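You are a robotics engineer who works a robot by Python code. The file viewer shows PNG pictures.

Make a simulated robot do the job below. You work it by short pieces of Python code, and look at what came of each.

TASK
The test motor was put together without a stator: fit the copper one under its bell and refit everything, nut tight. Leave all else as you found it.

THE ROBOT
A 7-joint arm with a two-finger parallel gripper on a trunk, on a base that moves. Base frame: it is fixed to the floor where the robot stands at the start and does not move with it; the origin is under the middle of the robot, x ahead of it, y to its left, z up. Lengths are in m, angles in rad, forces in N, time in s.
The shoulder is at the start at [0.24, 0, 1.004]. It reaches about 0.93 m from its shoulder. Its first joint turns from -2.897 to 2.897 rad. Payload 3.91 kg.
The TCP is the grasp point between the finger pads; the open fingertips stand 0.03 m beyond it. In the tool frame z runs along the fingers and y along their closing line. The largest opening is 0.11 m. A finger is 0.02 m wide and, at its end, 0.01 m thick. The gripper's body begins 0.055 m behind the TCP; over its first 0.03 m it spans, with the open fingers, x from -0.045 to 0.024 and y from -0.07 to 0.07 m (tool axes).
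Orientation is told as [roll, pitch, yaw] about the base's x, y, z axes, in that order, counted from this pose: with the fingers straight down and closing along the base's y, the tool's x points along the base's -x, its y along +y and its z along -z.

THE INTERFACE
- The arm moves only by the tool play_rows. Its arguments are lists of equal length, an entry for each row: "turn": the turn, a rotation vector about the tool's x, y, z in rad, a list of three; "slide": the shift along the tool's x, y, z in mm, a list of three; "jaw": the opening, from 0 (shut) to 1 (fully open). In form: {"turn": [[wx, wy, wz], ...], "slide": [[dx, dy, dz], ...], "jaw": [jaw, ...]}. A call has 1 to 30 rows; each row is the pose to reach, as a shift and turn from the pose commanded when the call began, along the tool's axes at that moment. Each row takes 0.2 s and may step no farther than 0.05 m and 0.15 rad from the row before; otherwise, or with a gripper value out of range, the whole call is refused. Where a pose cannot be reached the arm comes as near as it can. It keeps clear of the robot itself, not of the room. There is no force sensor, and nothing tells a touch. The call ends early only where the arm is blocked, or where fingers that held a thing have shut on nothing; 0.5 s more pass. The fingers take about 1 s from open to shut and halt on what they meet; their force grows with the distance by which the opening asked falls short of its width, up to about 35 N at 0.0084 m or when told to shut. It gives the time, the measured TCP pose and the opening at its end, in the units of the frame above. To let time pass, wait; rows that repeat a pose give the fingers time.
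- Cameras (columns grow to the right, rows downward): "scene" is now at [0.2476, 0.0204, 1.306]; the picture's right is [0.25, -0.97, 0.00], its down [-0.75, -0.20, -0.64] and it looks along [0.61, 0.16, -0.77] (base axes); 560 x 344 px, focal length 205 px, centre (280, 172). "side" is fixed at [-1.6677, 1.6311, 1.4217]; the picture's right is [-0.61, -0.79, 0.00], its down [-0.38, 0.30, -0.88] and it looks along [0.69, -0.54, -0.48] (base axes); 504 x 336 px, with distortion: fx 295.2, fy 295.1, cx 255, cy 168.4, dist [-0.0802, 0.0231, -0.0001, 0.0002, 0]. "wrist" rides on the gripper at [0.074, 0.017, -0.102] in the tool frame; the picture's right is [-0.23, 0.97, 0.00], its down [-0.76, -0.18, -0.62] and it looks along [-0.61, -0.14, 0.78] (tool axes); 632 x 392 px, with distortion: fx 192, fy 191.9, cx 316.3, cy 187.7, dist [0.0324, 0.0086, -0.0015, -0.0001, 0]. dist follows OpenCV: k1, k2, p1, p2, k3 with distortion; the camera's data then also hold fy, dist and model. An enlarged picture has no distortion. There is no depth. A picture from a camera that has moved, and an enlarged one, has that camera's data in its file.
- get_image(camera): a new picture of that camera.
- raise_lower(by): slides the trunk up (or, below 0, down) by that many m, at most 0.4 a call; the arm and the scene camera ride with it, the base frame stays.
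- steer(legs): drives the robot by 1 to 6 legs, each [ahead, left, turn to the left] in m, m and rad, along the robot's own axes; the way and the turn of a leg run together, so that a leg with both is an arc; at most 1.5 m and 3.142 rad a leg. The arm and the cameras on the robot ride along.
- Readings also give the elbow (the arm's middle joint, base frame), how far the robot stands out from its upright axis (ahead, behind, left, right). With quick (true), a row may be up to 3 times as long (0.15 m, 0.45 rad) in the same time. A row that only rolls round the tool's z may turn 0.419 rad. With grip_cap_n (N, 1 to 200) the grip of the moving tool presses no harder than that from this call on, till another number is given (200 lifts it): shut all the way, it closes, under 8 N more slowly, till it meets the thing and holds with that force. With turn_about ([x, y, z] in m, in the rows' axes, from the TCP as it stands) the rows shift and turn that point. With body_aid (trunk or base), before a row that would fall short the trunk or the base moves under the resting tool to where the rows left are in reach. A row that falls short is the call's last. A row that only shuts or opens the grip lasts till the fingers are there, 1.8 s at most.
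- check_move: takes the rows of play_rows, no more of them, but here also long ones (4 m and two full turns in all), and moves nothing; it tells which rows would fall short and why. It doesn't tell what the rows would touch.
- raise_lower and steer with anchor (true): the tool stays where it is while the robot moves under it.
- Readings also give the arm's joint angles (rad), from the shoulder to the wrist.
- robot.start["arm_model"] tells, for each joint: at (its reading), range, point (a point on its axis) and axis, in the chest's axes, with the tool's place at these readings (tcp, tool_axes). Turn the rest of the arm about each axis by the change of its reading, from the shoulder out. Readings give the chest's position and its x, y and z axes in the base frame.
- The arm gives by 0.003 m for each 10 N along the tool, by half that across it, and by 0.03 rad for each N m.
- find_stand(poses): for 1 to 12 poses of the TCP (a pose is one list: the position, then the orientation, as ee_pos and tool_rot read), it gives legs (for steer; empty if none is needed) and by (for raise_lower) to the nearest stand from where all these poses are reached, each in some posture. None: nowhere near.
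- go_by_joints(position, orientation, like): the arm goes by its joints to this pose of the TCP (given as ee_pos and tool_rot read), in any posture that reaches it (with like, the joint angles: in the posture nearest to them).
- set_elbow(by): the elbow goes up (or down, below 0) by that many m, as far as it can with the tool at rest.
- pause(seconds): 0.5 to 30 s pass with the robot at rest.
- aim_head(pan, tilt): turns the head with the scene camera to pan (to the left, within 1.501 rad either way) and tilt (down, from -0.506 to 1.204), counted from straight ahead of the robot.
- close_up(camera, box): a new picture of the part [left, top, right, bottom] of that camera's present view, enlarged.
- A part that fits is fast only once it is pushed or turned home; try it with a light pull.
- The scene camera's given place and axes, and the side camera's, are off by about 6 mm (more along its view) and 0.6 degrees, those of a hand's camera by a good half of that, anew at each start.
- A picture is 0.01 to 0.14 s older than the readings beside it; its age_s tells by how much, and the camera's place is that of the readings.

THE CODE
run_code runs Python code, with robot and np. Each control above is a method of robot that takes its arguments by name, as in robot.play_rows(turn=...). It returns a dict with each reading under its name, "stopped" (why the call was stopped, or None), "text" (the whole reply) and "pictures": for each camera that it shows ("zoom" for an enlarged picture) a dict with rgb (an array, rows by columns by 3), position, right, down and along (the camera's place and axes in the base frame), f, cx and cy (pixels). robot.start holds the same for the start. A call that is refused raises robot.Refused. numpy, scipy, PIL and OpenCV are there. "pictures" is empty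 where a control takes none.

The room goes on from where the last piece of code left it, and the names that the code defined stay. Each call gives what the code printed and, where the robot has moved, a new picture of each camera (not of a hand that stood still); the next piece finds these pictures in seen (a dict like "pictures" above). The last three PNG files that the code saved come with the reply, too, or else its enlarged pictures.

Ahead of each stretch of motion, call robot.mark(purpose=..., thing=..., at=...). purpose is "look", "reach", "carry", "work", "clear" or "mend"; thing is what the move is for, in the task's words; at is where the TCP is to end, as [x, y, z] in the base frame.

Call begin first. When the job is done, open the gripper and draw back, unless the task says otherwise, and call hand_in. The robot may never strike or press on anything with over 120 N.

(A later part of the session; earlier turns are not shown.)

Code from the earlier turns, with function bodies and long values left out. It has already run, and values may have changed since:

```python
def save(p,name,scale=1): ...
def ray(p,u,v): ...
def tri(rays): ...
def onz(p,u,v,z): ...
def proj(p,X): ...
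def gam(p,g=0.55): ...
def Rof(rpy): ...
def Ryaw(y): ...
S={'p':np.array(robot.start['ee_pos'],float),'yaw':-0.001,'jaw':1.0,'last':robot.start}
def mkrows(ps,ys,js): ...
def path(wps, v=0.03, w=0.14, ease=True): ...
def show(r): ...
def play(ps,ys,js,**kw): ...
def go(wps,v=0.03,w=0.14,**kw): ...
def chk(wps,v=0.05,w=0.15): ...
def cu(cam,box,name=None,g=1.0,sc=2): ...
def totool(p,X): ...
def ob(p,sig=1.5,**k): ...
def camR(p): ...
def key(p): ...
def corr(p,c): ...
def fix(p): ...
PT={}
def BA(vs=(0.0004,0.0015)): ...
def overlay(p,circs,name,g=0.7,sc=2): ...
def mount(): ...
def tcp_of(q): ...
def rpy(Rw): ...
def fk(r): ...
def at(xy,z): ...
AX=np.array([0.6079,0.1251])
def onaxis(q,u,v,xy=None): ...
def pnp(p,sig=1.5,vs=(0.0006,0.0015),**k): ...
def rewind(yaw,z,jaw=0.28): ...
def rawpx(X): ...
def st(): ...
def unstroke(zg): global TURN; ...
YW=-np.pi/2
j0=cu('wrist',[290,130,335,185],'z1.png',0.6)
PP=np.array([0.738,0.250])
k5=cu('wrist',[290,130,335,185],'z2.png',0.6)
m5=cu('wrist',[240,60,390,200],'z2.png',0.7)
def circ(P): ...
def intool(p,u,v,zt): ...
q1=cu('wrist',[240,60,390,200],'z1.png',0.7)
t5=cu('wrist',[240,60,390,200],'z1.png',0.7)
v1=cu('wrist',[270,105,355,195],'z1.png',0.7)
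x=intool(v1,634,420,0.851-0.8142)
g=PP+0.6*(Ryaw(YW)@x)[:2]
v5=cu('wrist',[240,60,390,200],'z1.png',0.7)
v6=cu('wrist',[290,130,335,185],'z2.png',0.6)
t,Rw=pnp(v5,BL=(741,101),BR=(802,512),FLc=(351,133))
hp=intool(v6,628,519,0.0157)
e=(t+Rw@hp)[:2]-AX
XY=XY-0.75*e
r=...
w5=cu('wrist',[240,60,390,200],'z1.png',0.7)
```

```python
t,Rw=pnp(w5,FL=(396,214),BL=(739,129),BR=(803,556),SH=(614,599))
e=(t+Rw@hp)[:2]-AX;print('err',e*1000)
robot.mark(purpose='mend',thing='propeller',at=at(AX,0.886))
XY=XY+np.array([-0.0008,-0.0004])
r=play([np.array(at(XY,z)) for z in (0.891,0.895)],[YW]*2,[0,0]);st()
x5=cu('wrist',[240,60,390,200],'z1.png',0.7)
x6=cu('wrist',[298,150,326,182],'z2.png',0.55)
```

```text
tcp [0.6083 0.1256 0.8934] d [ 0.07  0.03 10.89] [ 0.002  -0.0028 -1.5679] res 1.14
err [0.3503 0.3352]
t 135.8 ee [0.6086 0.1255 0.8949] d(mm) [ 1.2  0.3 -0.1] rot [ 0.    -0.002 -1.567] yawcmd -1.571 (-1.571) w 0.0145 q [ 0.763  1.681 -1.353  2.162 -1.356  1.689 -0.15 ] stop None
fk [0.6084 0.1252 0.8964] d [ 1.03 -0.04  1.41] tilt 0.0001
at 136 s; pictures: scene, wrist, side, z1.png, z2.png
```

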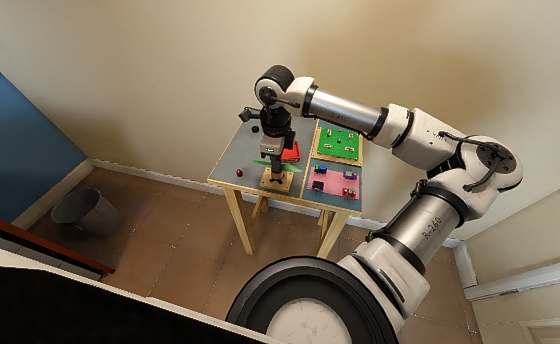

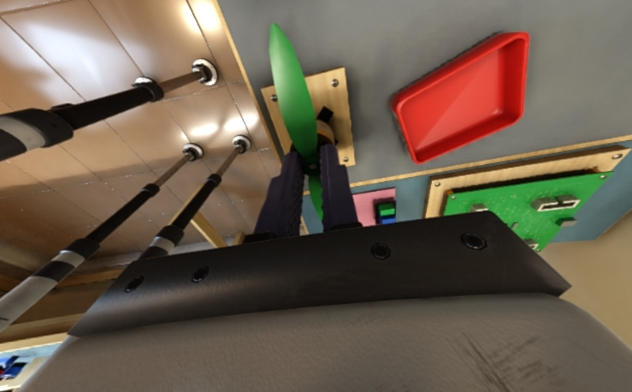

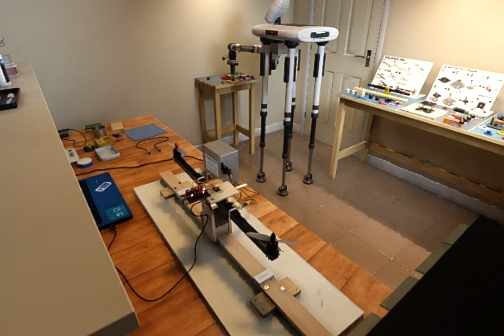

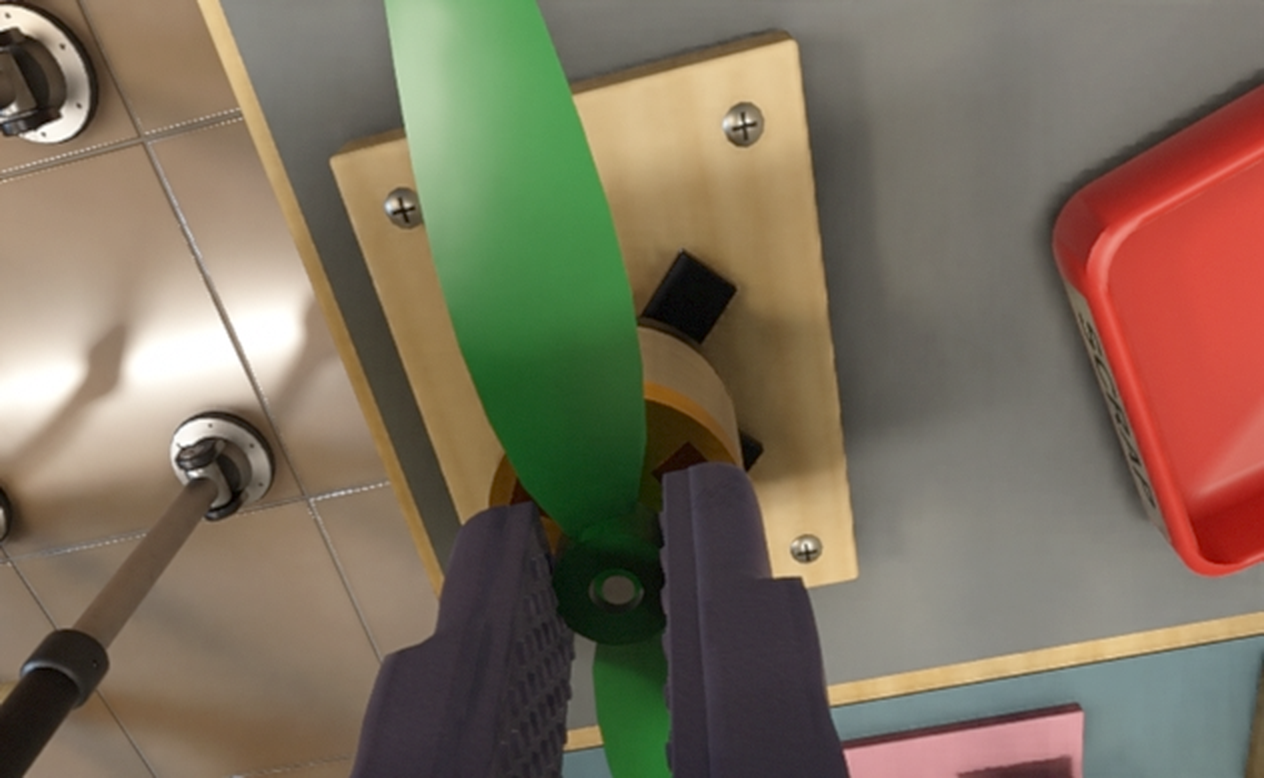

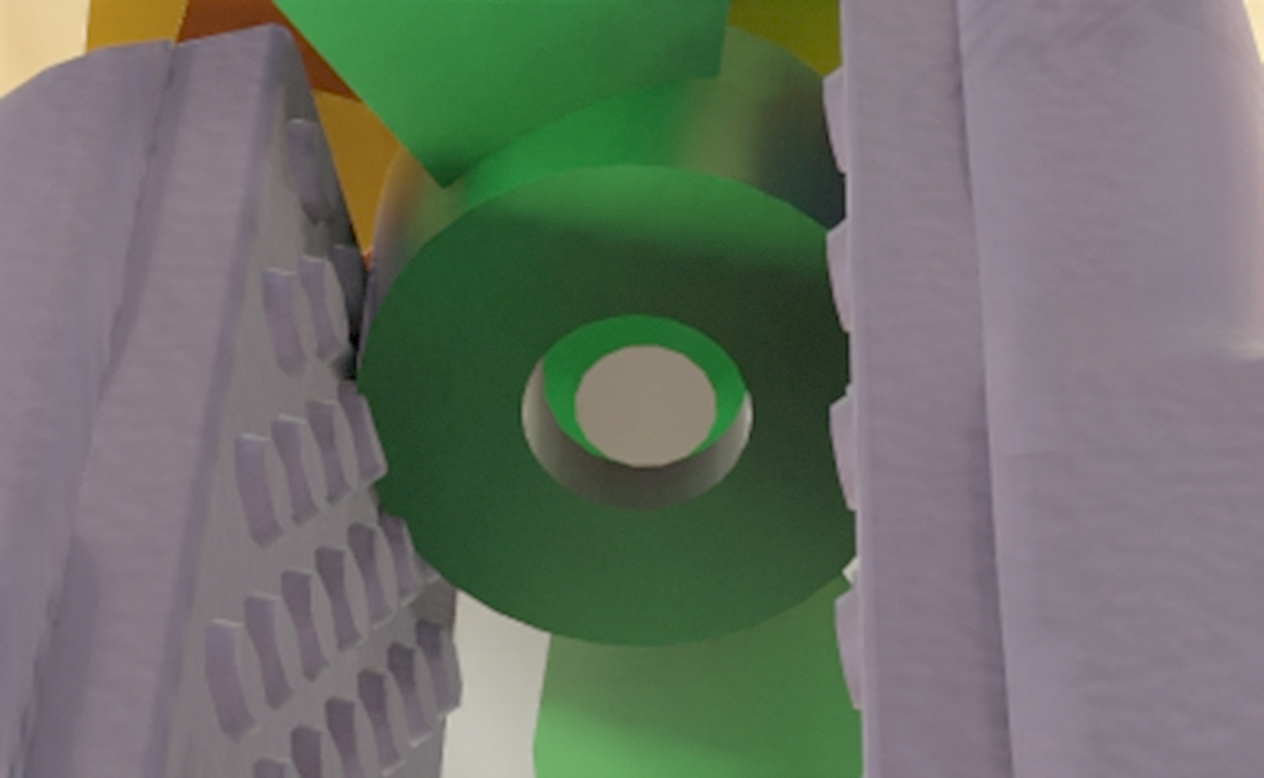

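```python
t,Rw=pnp(x5,FL=(404,209),BL=(744,125),BR=(807,549),SH=(618,589))
e=(t+Rw@hp)[:2]-AX;print('err',e*1000)
XY=XY+np.array([0.00025,-0.6*e[1]])
robot.mark(purpose='carry',thing='propeller',at=at(AX,0.886))
r=play([np.array(at(XY,z)) for z in (0.8938,0.8925,0.8912,0.890)],[YW+0.04,YW+0.08,YW+0.04,YW],[0]*4);p_=st()
if r['chest axes'][0][2]<0.00025 and p_[2]<0.8925:
    r=go([(at(XY,0.883),YW,0,0.002)]);p_=st()
w5=cu('wrist',[240,60,390,200],'z1.png',0.7)
w6=cu('wrist',[290,130,335,185],'z2.png',0.6)
w7=cu('side',[221,64,247,86],'z3.png',0.7)
```

```text
tcp [0.6078 0.1257 0.8955] d [0.4  0.48 0.52] [-0.0025 -0.0038 -1.5669] res 1.09
err [-0.2368  0.3619]
t 137.0 ee [0.6086 0.1253 0.8901] d(mm) [1.  0.3 0.1] rot [-0.001  0.    -1.573] yawcmd -1.571 (-1.571) w 0.0145 q [ 0.766  1.676 -1.365  2.166 -1.365  1.682 -0.147] stop None
fk [0.6085 0.1243 0.8913] d [ 0.82 -0.68  1.26] tilt 0.0
t 138.0 ee [0.6073 0.1257 0.886 ] d(mm) [-0.3  0.7  3. ] rot [ 0.001  0.    -1.573] yawcmd -1.571 (-1.571) w 0.0145 q [ 0.766  1.67  -1.377  2.169 -1.379  1.674 -0.145] stop None
fk [0.609  0.1246 0.8863] d [ 1.34 -0.38  3.26] tilt 0.0004
at 138 s; pictures: scene, wrist, side, z1.png, z2.png, z3.png
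```

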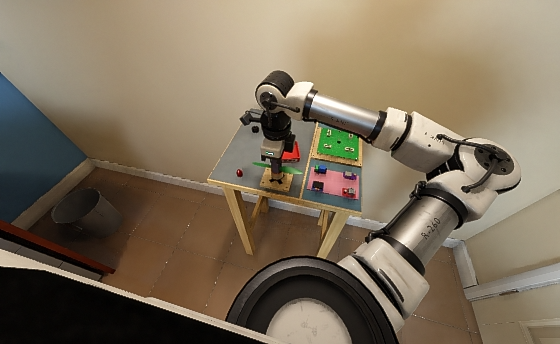

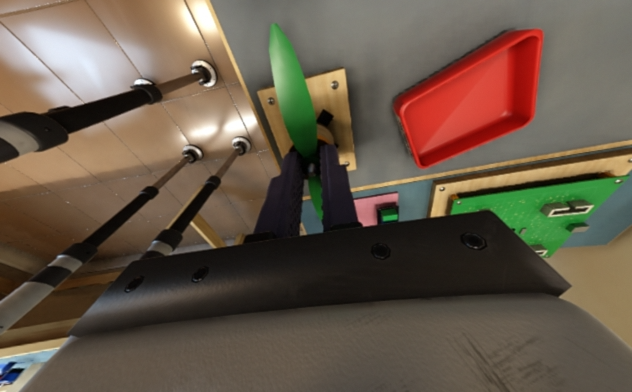

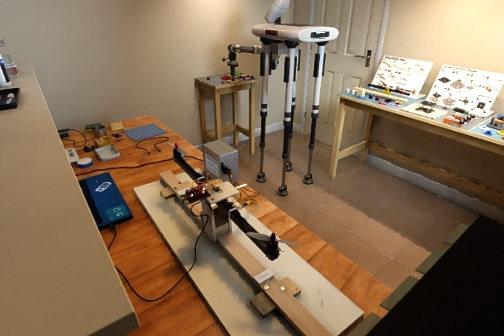

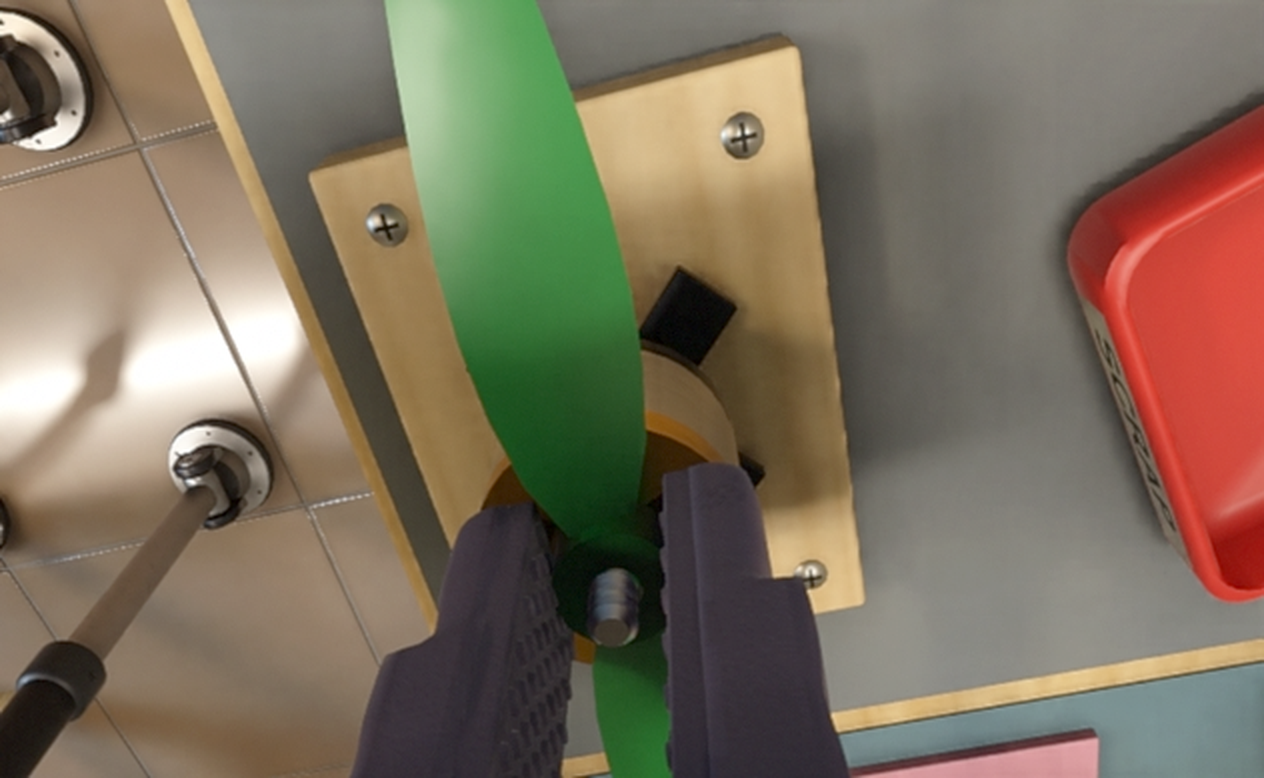

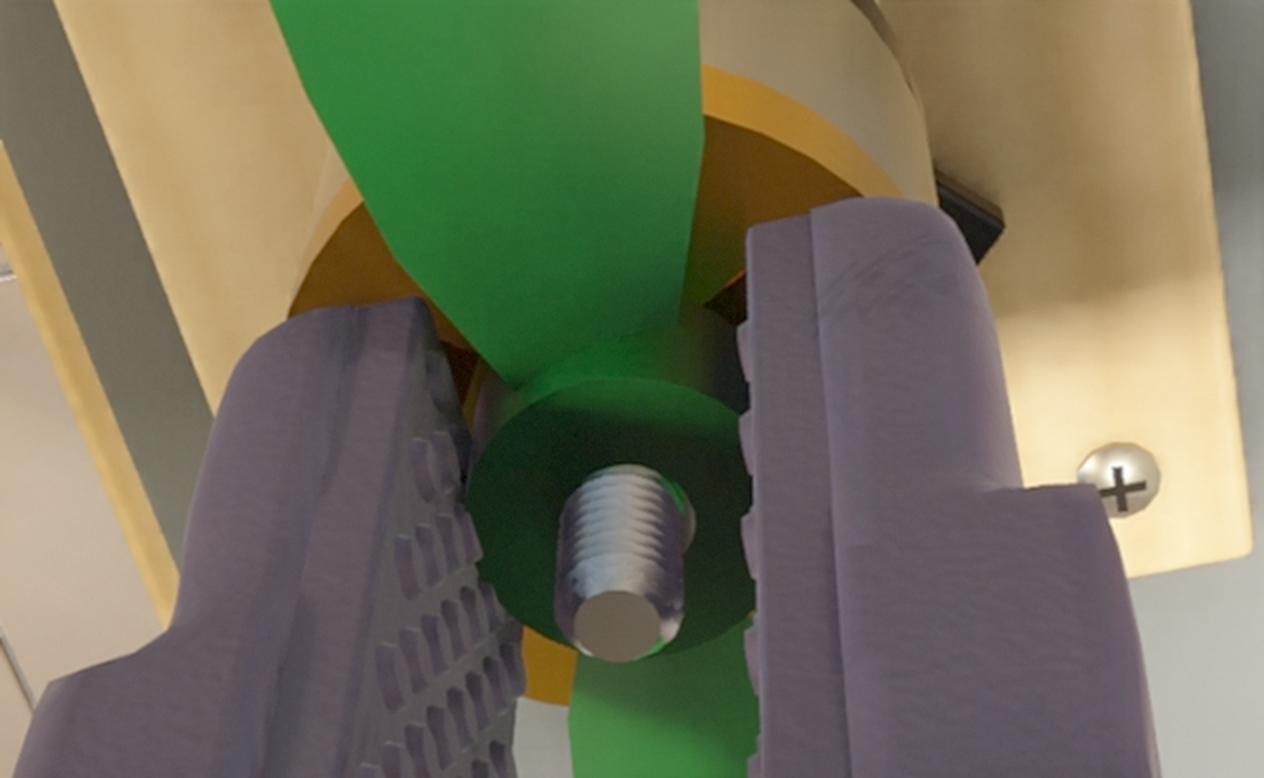

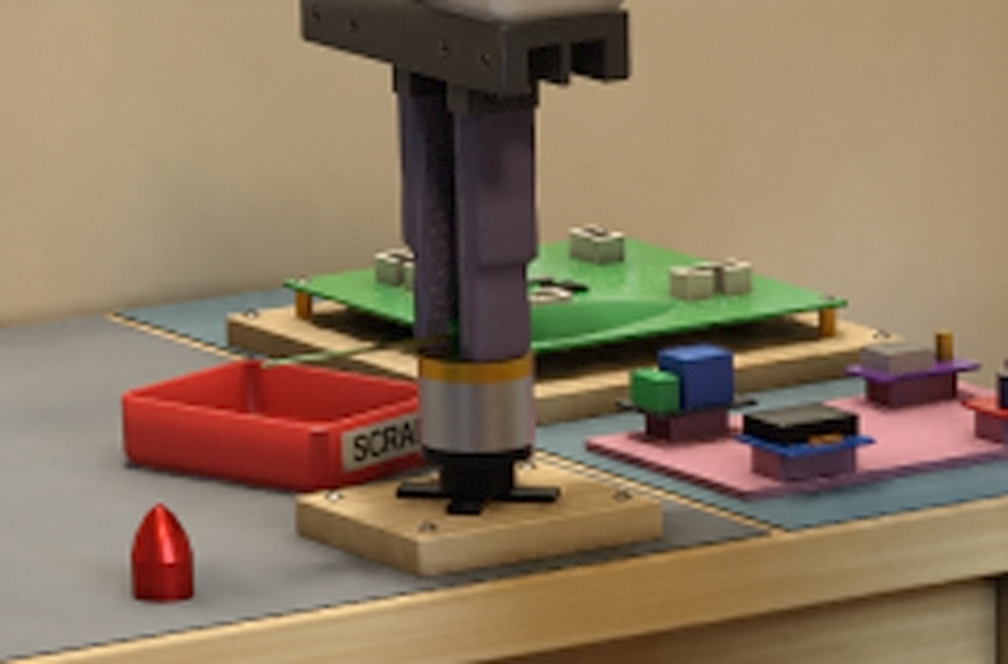

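```python
P=np.array([intool(j0,u,v,0.0267) for u,v in ((455,343),(514,268),(607,237),(705,250),(779,303),(815,382))]);c,rad=circ(P);an=np.degrees(np.arctan2(P[:,1]-c[1],P[:,0]-c[0]));print(c,rad,an,np.diff(an))
step=np.radians(abs(np.diff(an).mean()));n=round(2*np.pi/step);print(n)
YP=YW+2*2*np.pi/n
NP=np.array([0.5997,0.2446])
robot.mark(purpose='clear',thing='propeller',at=at(AX,0.91))
r=play([np.array(at(XY,z)) for z in (0.8856,0.886)],[YW]*2,[0,0.28])
r=go([(at(AX,0.908),YW,0.28,0.012)])
robot.mark(purpose='reach',thing='nut',at=at(NP,0.831))
r=go([(at(AX+[0,0.015],0.916),YW+0.1,0.28,0.02),(at(NP-[0,0.012],0.91),YP-0.25,0.28),(at(NP,0.895),YP-0.1,0.28,0.02),(at(NP,0.864),YP,0.28,0.015)]);st()
y1=cu('wrist',[270,105,355,195],'z1.png',0.7)
y2=cu('scene',[262,152,294,186],'z2.png',0.7)
y3=cu('side',[212,62,242,88],'z3.png',0.7)
```

```text
[-0.     -0.0002] 0.009704790215603385 [-54.9737 -23.2909   6.655   36.3151  64.8784  94.3866] [31.6828 29.9459 29.6601 28.5632 29.5083]
12
t 139.1 ee [0.6082 0.1262 0.8862] d(mm) [0.6 1.2 0.2] rot [ 0.001  0.    -1.573] yawcmd -1.571 (-1.571) w 0.0307 q [ 0.766  1.672 -1.374  2.169 -1.375  1.676 -0.145] stop None
t 140.0 ee [0.6088 0.1254 0.9092] d(mm) [0.9 0.3 1.2] rot [ 0.001  0.    -1.573] yawcmd -1.571 (-1.571) w 0.0307 q [ 0.763  1.7   -1.326  2.149 -1.328  1.702 -0.15 ] stop None
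t 142.2 ee [0.5993 0.2461 0.8643] d(mm) [-0.4  1.5  0.3] rot [-0.005  0.002 -0.524] yawcmd -0.524 (-0.524) w 0.0307 q [ 0.419  1.667 -1.456  2.026 -1.431  1.635 -1.002] stop None
fk [0.5997 0.2452 0.8647] d [-0.03  0.6   0.7 ] tilt 0.0
at 142 s; pictures: scene, wrist, side, z1.png, z2.png, z3.png
```

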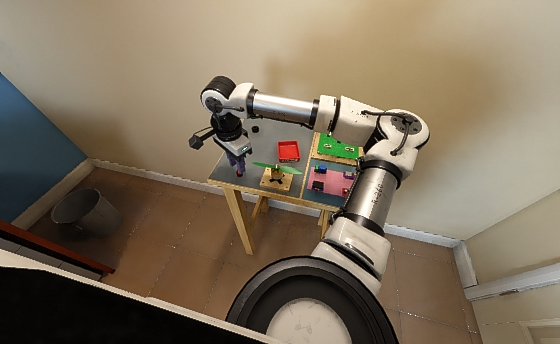

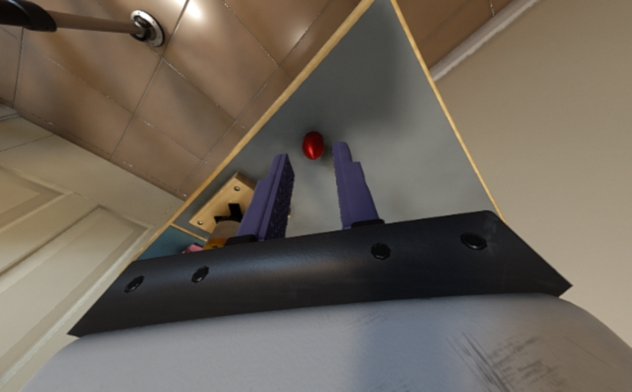

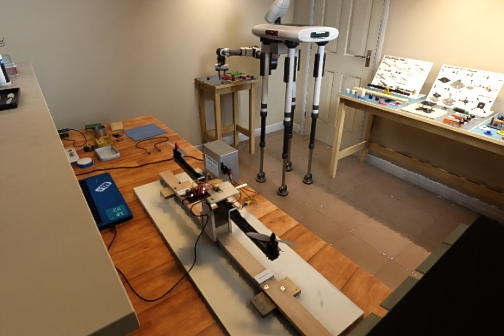

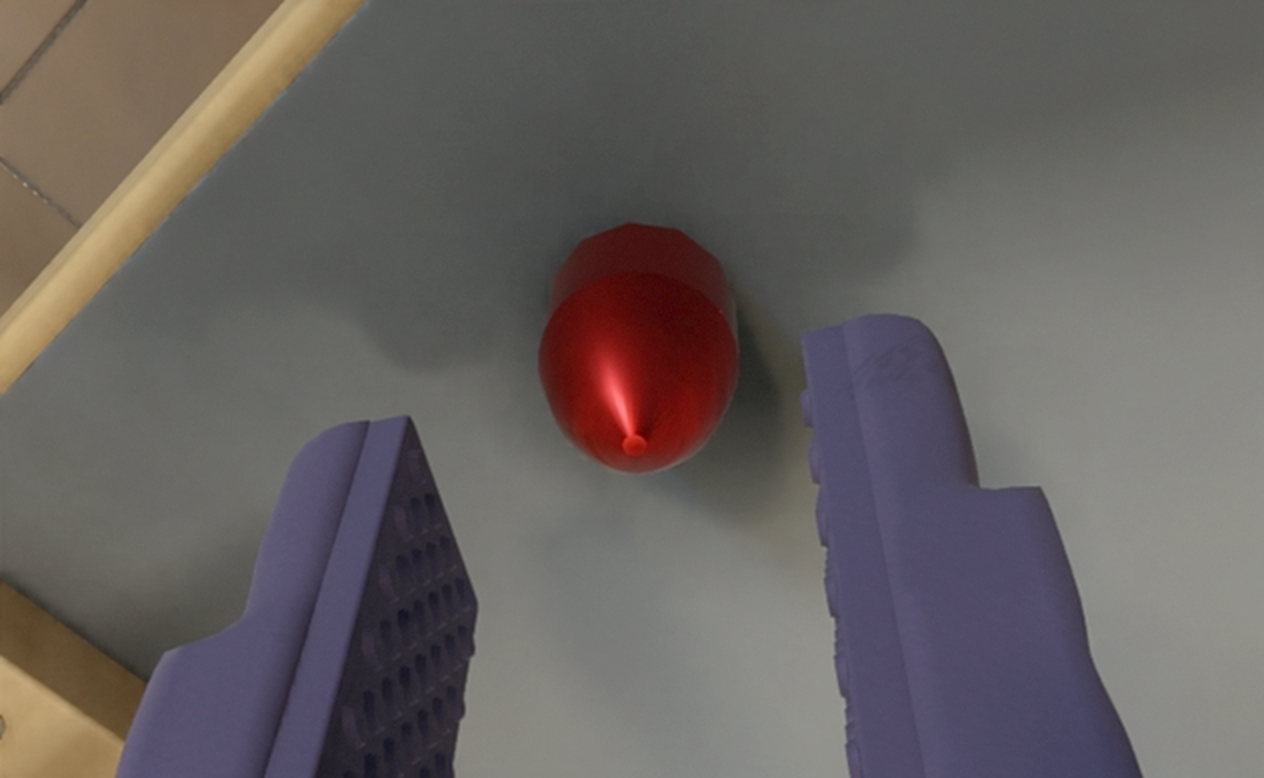

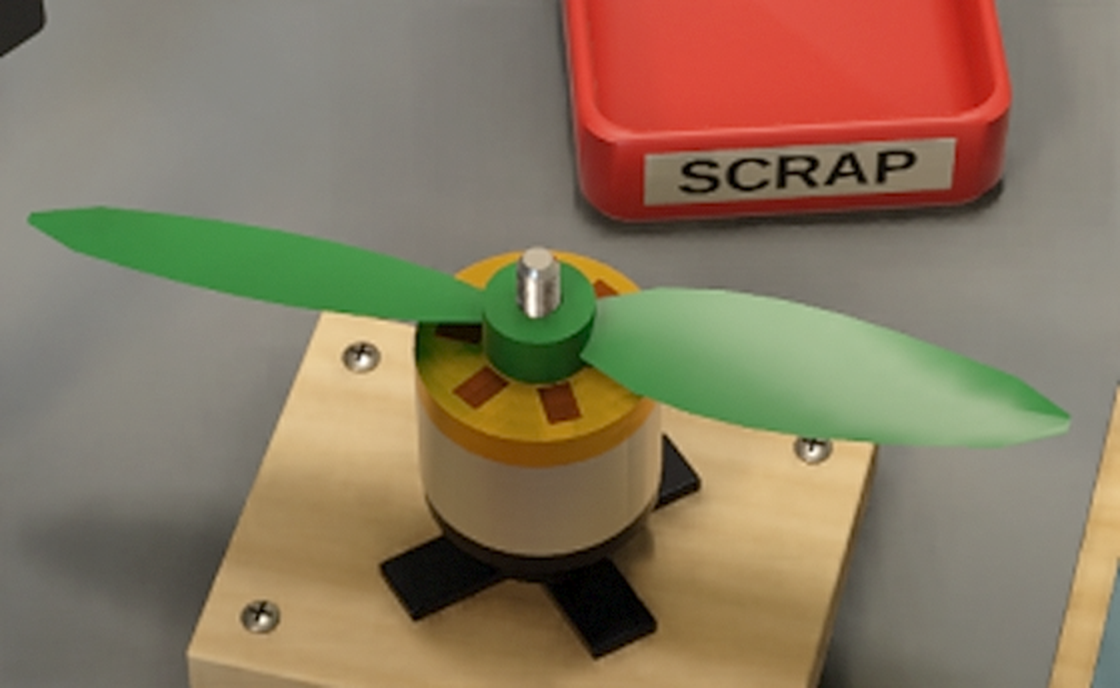

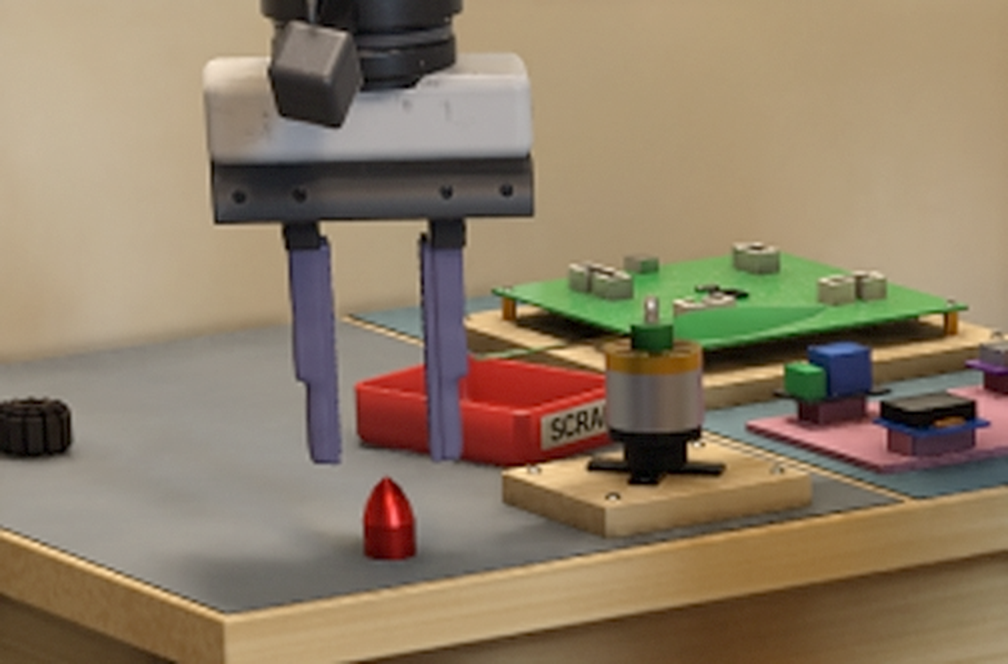

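```python
x=intool(y1,635,446,0.8645-0.833);print(x)
g=NP+0.6*(Ryaw(YP)@x)[:2];YP2=YP+0.155
r=go([(at(g,0.8314),YP2,0.28,0.009)]);st()
r=play([S['p']],[YP2],[0.0]);zn=st()[2]
assert 0.016<r['width']<0.019
y4=cu('wrist',[290,130,335,185])
robot.mark(purpose='carry',thing='nut',at=at(AX,0.901))
XY=AX+np.array([-0.0002,0.0])
r=go([(at(g,0.842),YP2,0,0.012),(at(g,0.91),YP2+0.45,0,0.022),(at(g-[0,0.025],0.922),YP2+0.65,0),(at(AX+[0,0.008],0.924),1.05,0),(at(XY,0.918),1.15,0,0.01),(at(XY,0.9095),1.15,0,0.004)]);st()
y5=cu('wrist',[240,60,390,200],'z1.png',0.7)
y6=cu('wrist',[290,130,335,185],'z2.png',0.6)
y7=cu('side',[221,64,247,86],'z3.png',0.7)
```

```text
[-0.0011 -0.0001  0.0315]
t 143.3 ee [0.5994 0.2431 0.8326] d(mm) [-0.8 -1.1  1.2] rot [ 0.002  0.004 -0.37 ] yawcmd -0.369 (-0.369) w 0.0307 q [ 0.428  1.62  -1.511  2.04  -1.496  1.599 -1.157] stop None
fk [0.6008 0.2437 0.8331] d [ 0.52 -0.51  1.7 ] tilt 0.0
t 144.1 ee [0.5995 0.2426 0.8324] d(mm) [-0.7 -1.6  1. ] rot [-0.005  0.    -0.371] yawcmd -0.369 (-0.369) w 0.0176 q [ 0.424  1.625 -1.513  2.039 -1.496  1.602 -1.155] stop None
fk [0.6008 0.2438 0.8334] d [ 0.59 -0.39  2.02] tilt 0.0
t 147.4 ee [0.6084 0.1253 0.9096] d(mm) [0.7 0.2 0.1] rot [ 0.005 -0.001  1.153] yawcmd 1.150 (1.150) w 0.0176 q [ 0.749  1.649 -1.297  2.15  -1.349  1.752 -2.861] stop None
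fk [0.6082 0.1254 0.9108] d [0.46 0.27 1.29] tilt 0.0
at 147 s; pictures: scene, wrist, side, z1.png, z2.png, z3.png
```

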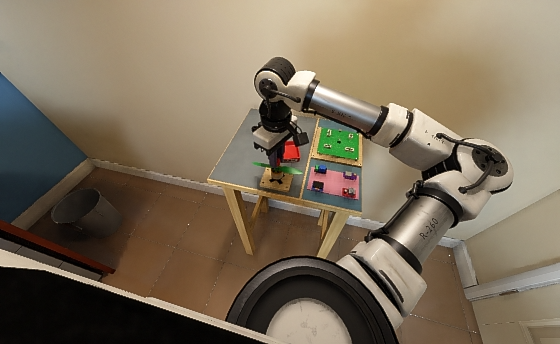

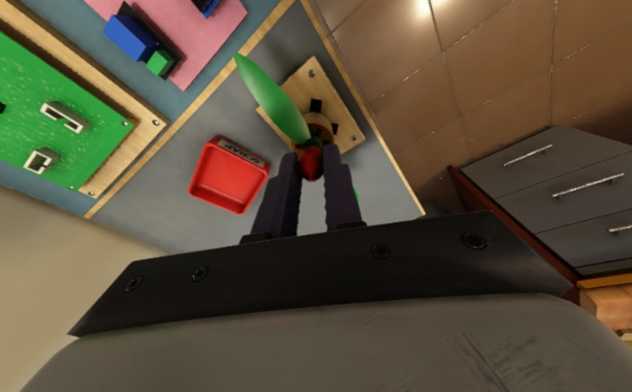

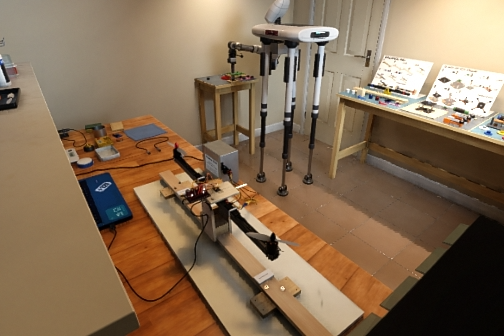

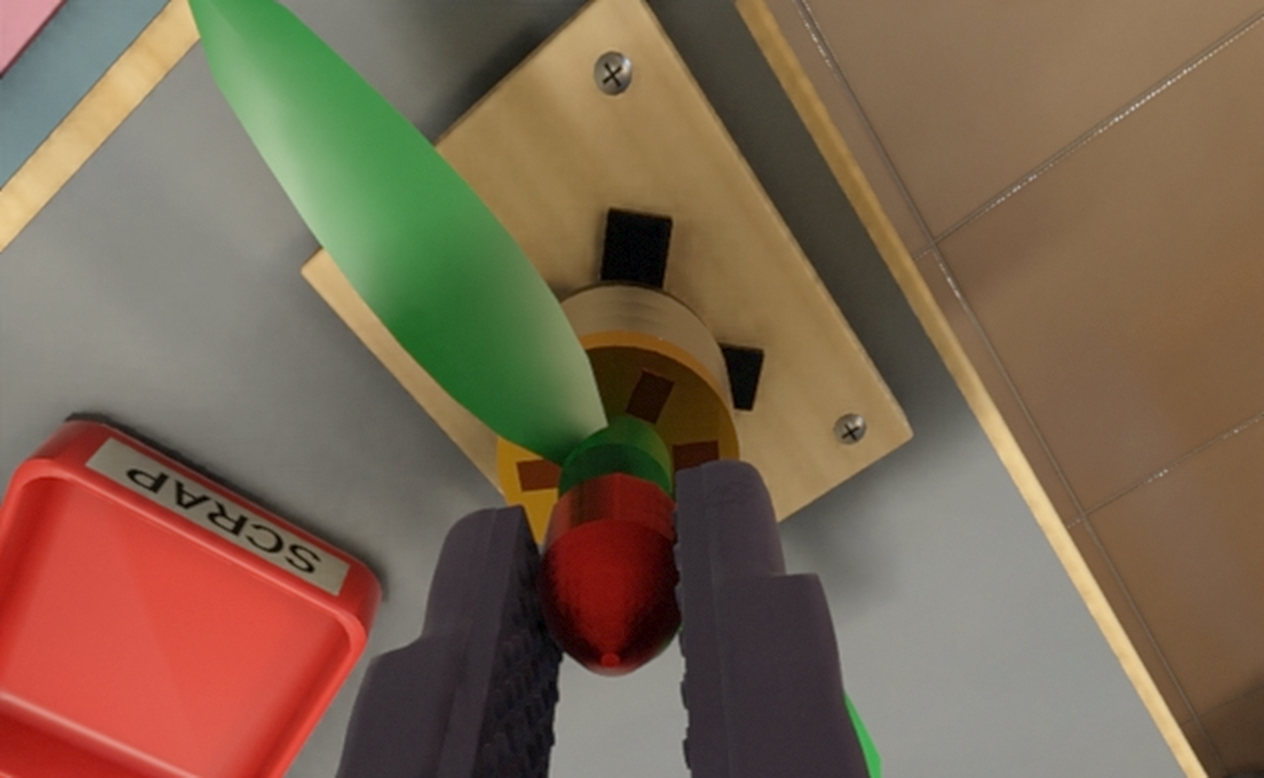

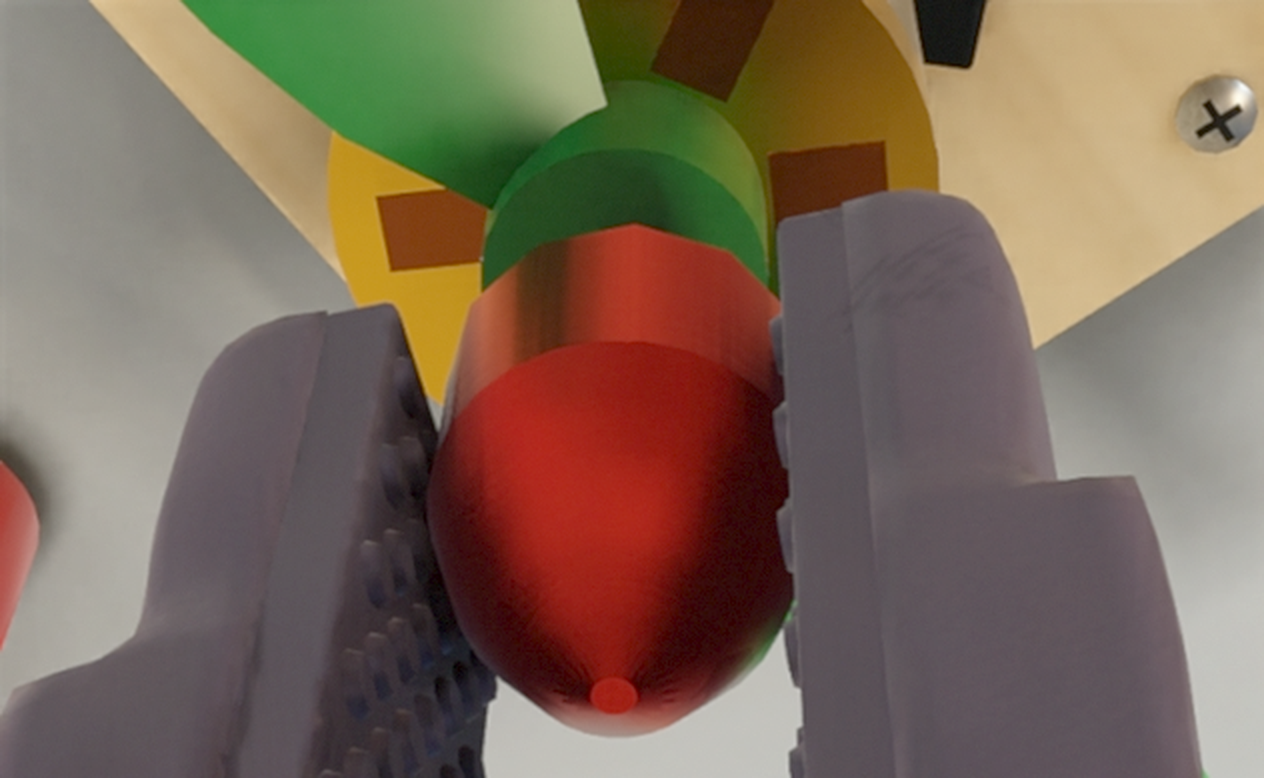

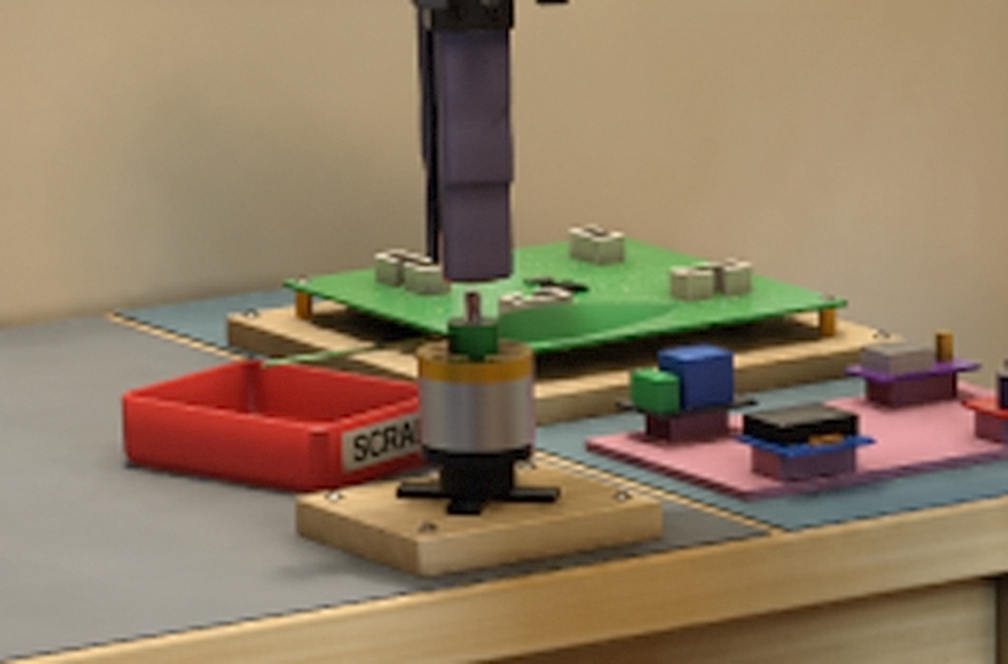

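```python
t,Rw=pnp(y5,FR=(613,74),FL=(850,430))
tipn=intool(y6,614,696,-0.0008);P=np.array([intool(y6,u,v,0.0272) for u,v in ((468,305),(538,246),(635,224),(727,250))]);c,rad=circ(P);print(tipn,c,rad)
hn=np.array([tipn[0],tipn[1],0.0272])
e=(t+Rw@hn)[:2]-AX;print('err',e*1000)
XY=XY-0.6*e
r=go([(at(XY,0.8985),1.15,0,0.002)]);st()
z5=cu('wrist',[240,60,390,200],'z1.png',0.7)
z6=cu('wrist',[290,130,335,185],'z2.png',0.6)
z7=cu('side',[221,64,247,86],'z3.png',0.7)
```

```text
tcp [0.608  0.1259 0.9095] d [ 0.28  0.75 -0.  ] [ 0.0032 -0.0018  1.1518] res 0.55
[ 0.0011 -0.0001 -0.0008] [ 0.0002 -0.0001] 0.009780151592736895
err [-0.3302 -0.1641]
t 148.9 ee [0.6082 0.1252 0.9017] d(mm) [0.3 0.  3.2] rot [ 0.003 -0.003  1.153] yawcmd 1.150 (1.150) w 0.0176 q [ 0.752  1.639 -1.316  2.157 -1.368  1.742 -2.861] stop None
fk [0.6084 0.1248 0.9024] d [ 0.45 -0.38  3.88] tilt 0.0004
at 149 s; pictures: scene, wrist, side, z1.png, z2.png, z3.png
```

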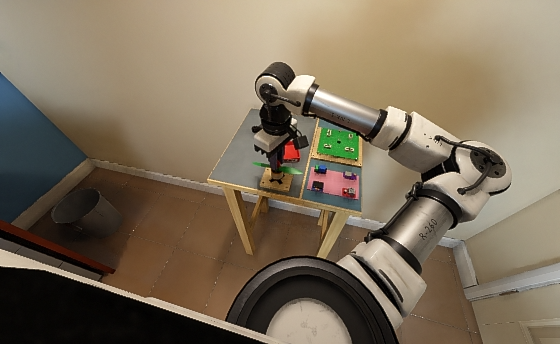

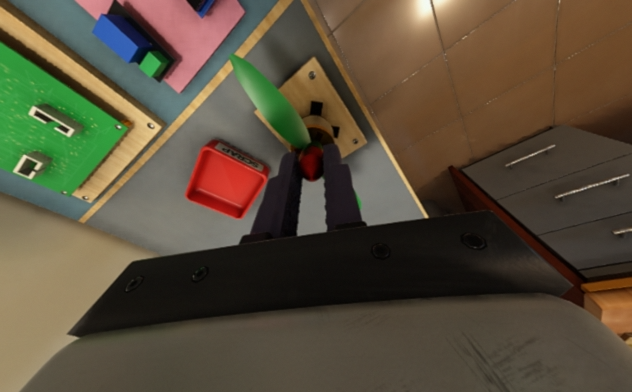

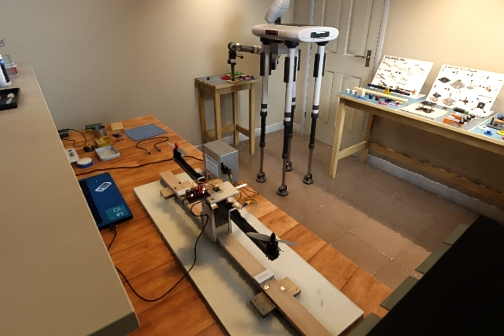

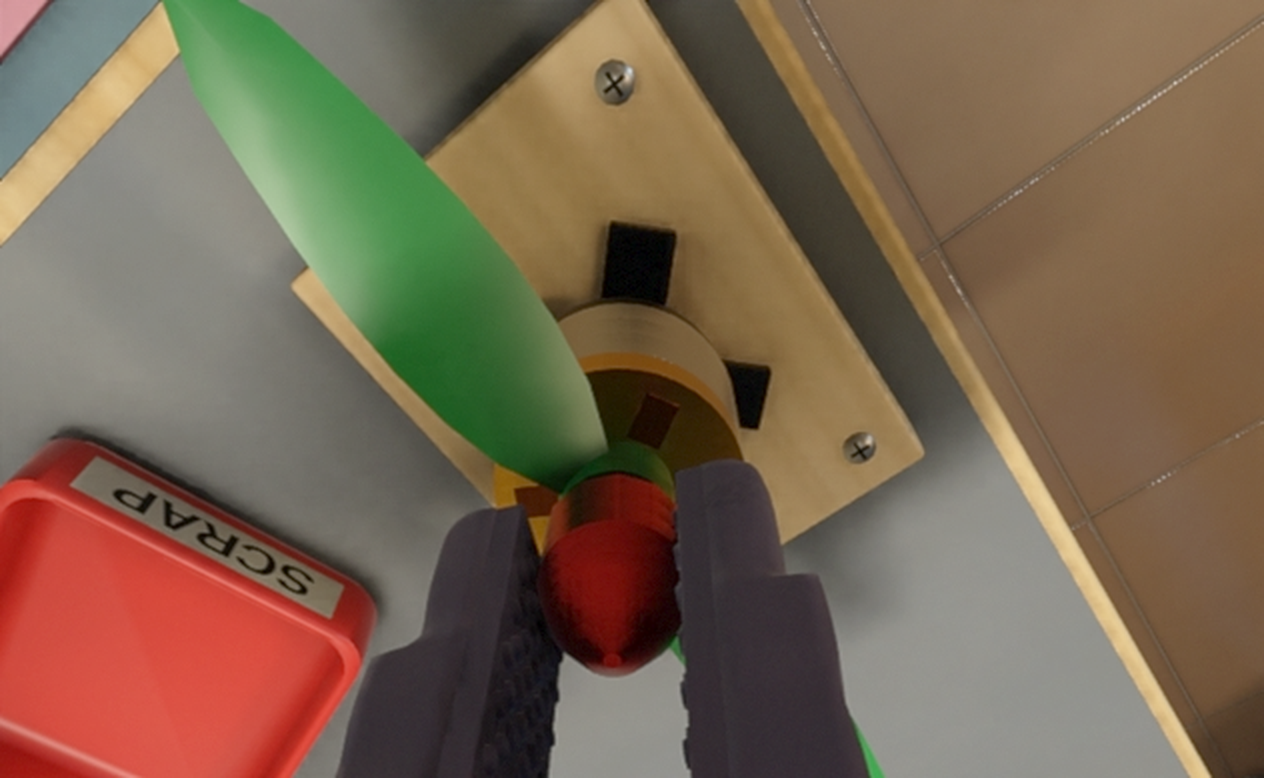

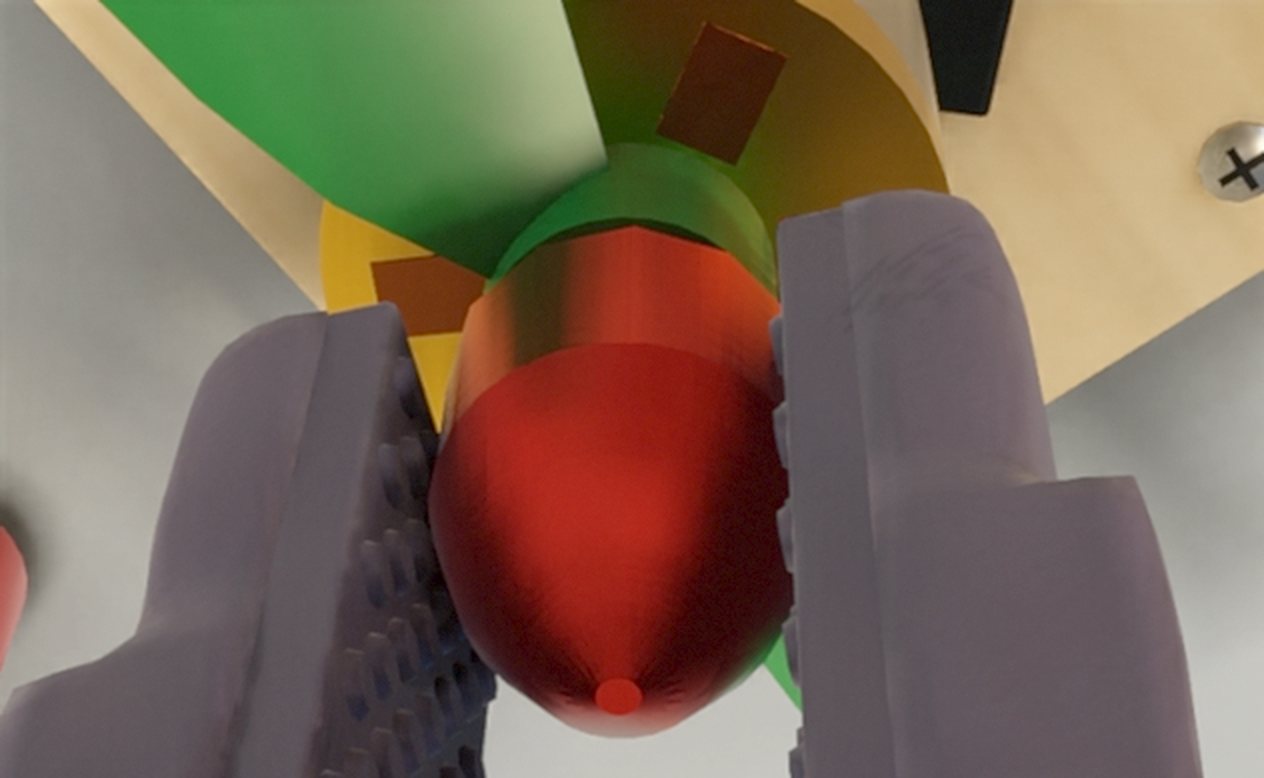

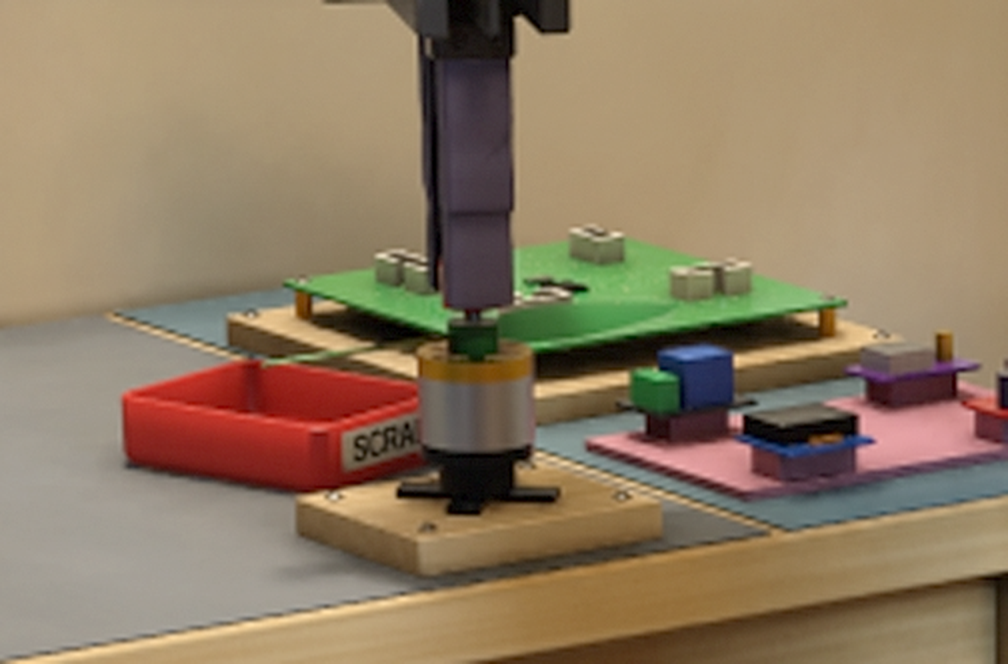

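```python
pnp(z5,FR=(615,83),FL=(860,449))
robot.mark(purpose='work',thing='nut',at=at(AX,0.8975))
r=go([(at(AX,0.8982),-1.7,0)],w=0.148);st()
if not r['stopped']:
    r=go([(at(AX,0.898),-4.55,0)],w=0.148);st()
A5=cu('wrist',[240,60,390,200],'z1.png',0.7)
A6=cu('wrist',[290,130,335,185],'z2.png',0.6)
A7=cu('side',[221,64,247,86],'z3.png',0.7)
```

```text
tcp [0.6081 0.1255 0.9018] d [0.22 0.26 3.28] [ 0.0008 -0.0021  1.1509] res 0.18
t 153.3 ee [0.6081 0.1247 0.9012] d(mm) [ 0.2 -0.4  3. ] rot [-0.003 -0.001 -1.696] yawcmd -1.700 (-1.700) w 0.0176 q [ 0.799  1.873 -1.436  2.155 -1.243  1.513 -0.079] stop None
fk [0.609  0.1244 0.9021] d [ 1.07 -0.67  3.93] tilt 0.0005
t 157.6 ee [0.6079 0.1257 0.9011] d(mm) [0.  0.6 3.1] rot [0.004 0.001 1.734] yawcmd -4.550 (1.733) w 0.0176 q [ 0.803  1.92  -1.459  2.155 -1.216  1.471  2.761] stop None
fk [0.6086 0.1248 0.902 ] d [ 0.71 -0.3   3.96] tilt 0.0004
at 158 s; pictures: scene, wrist, side, z1.png, z2.png, z3.png
```

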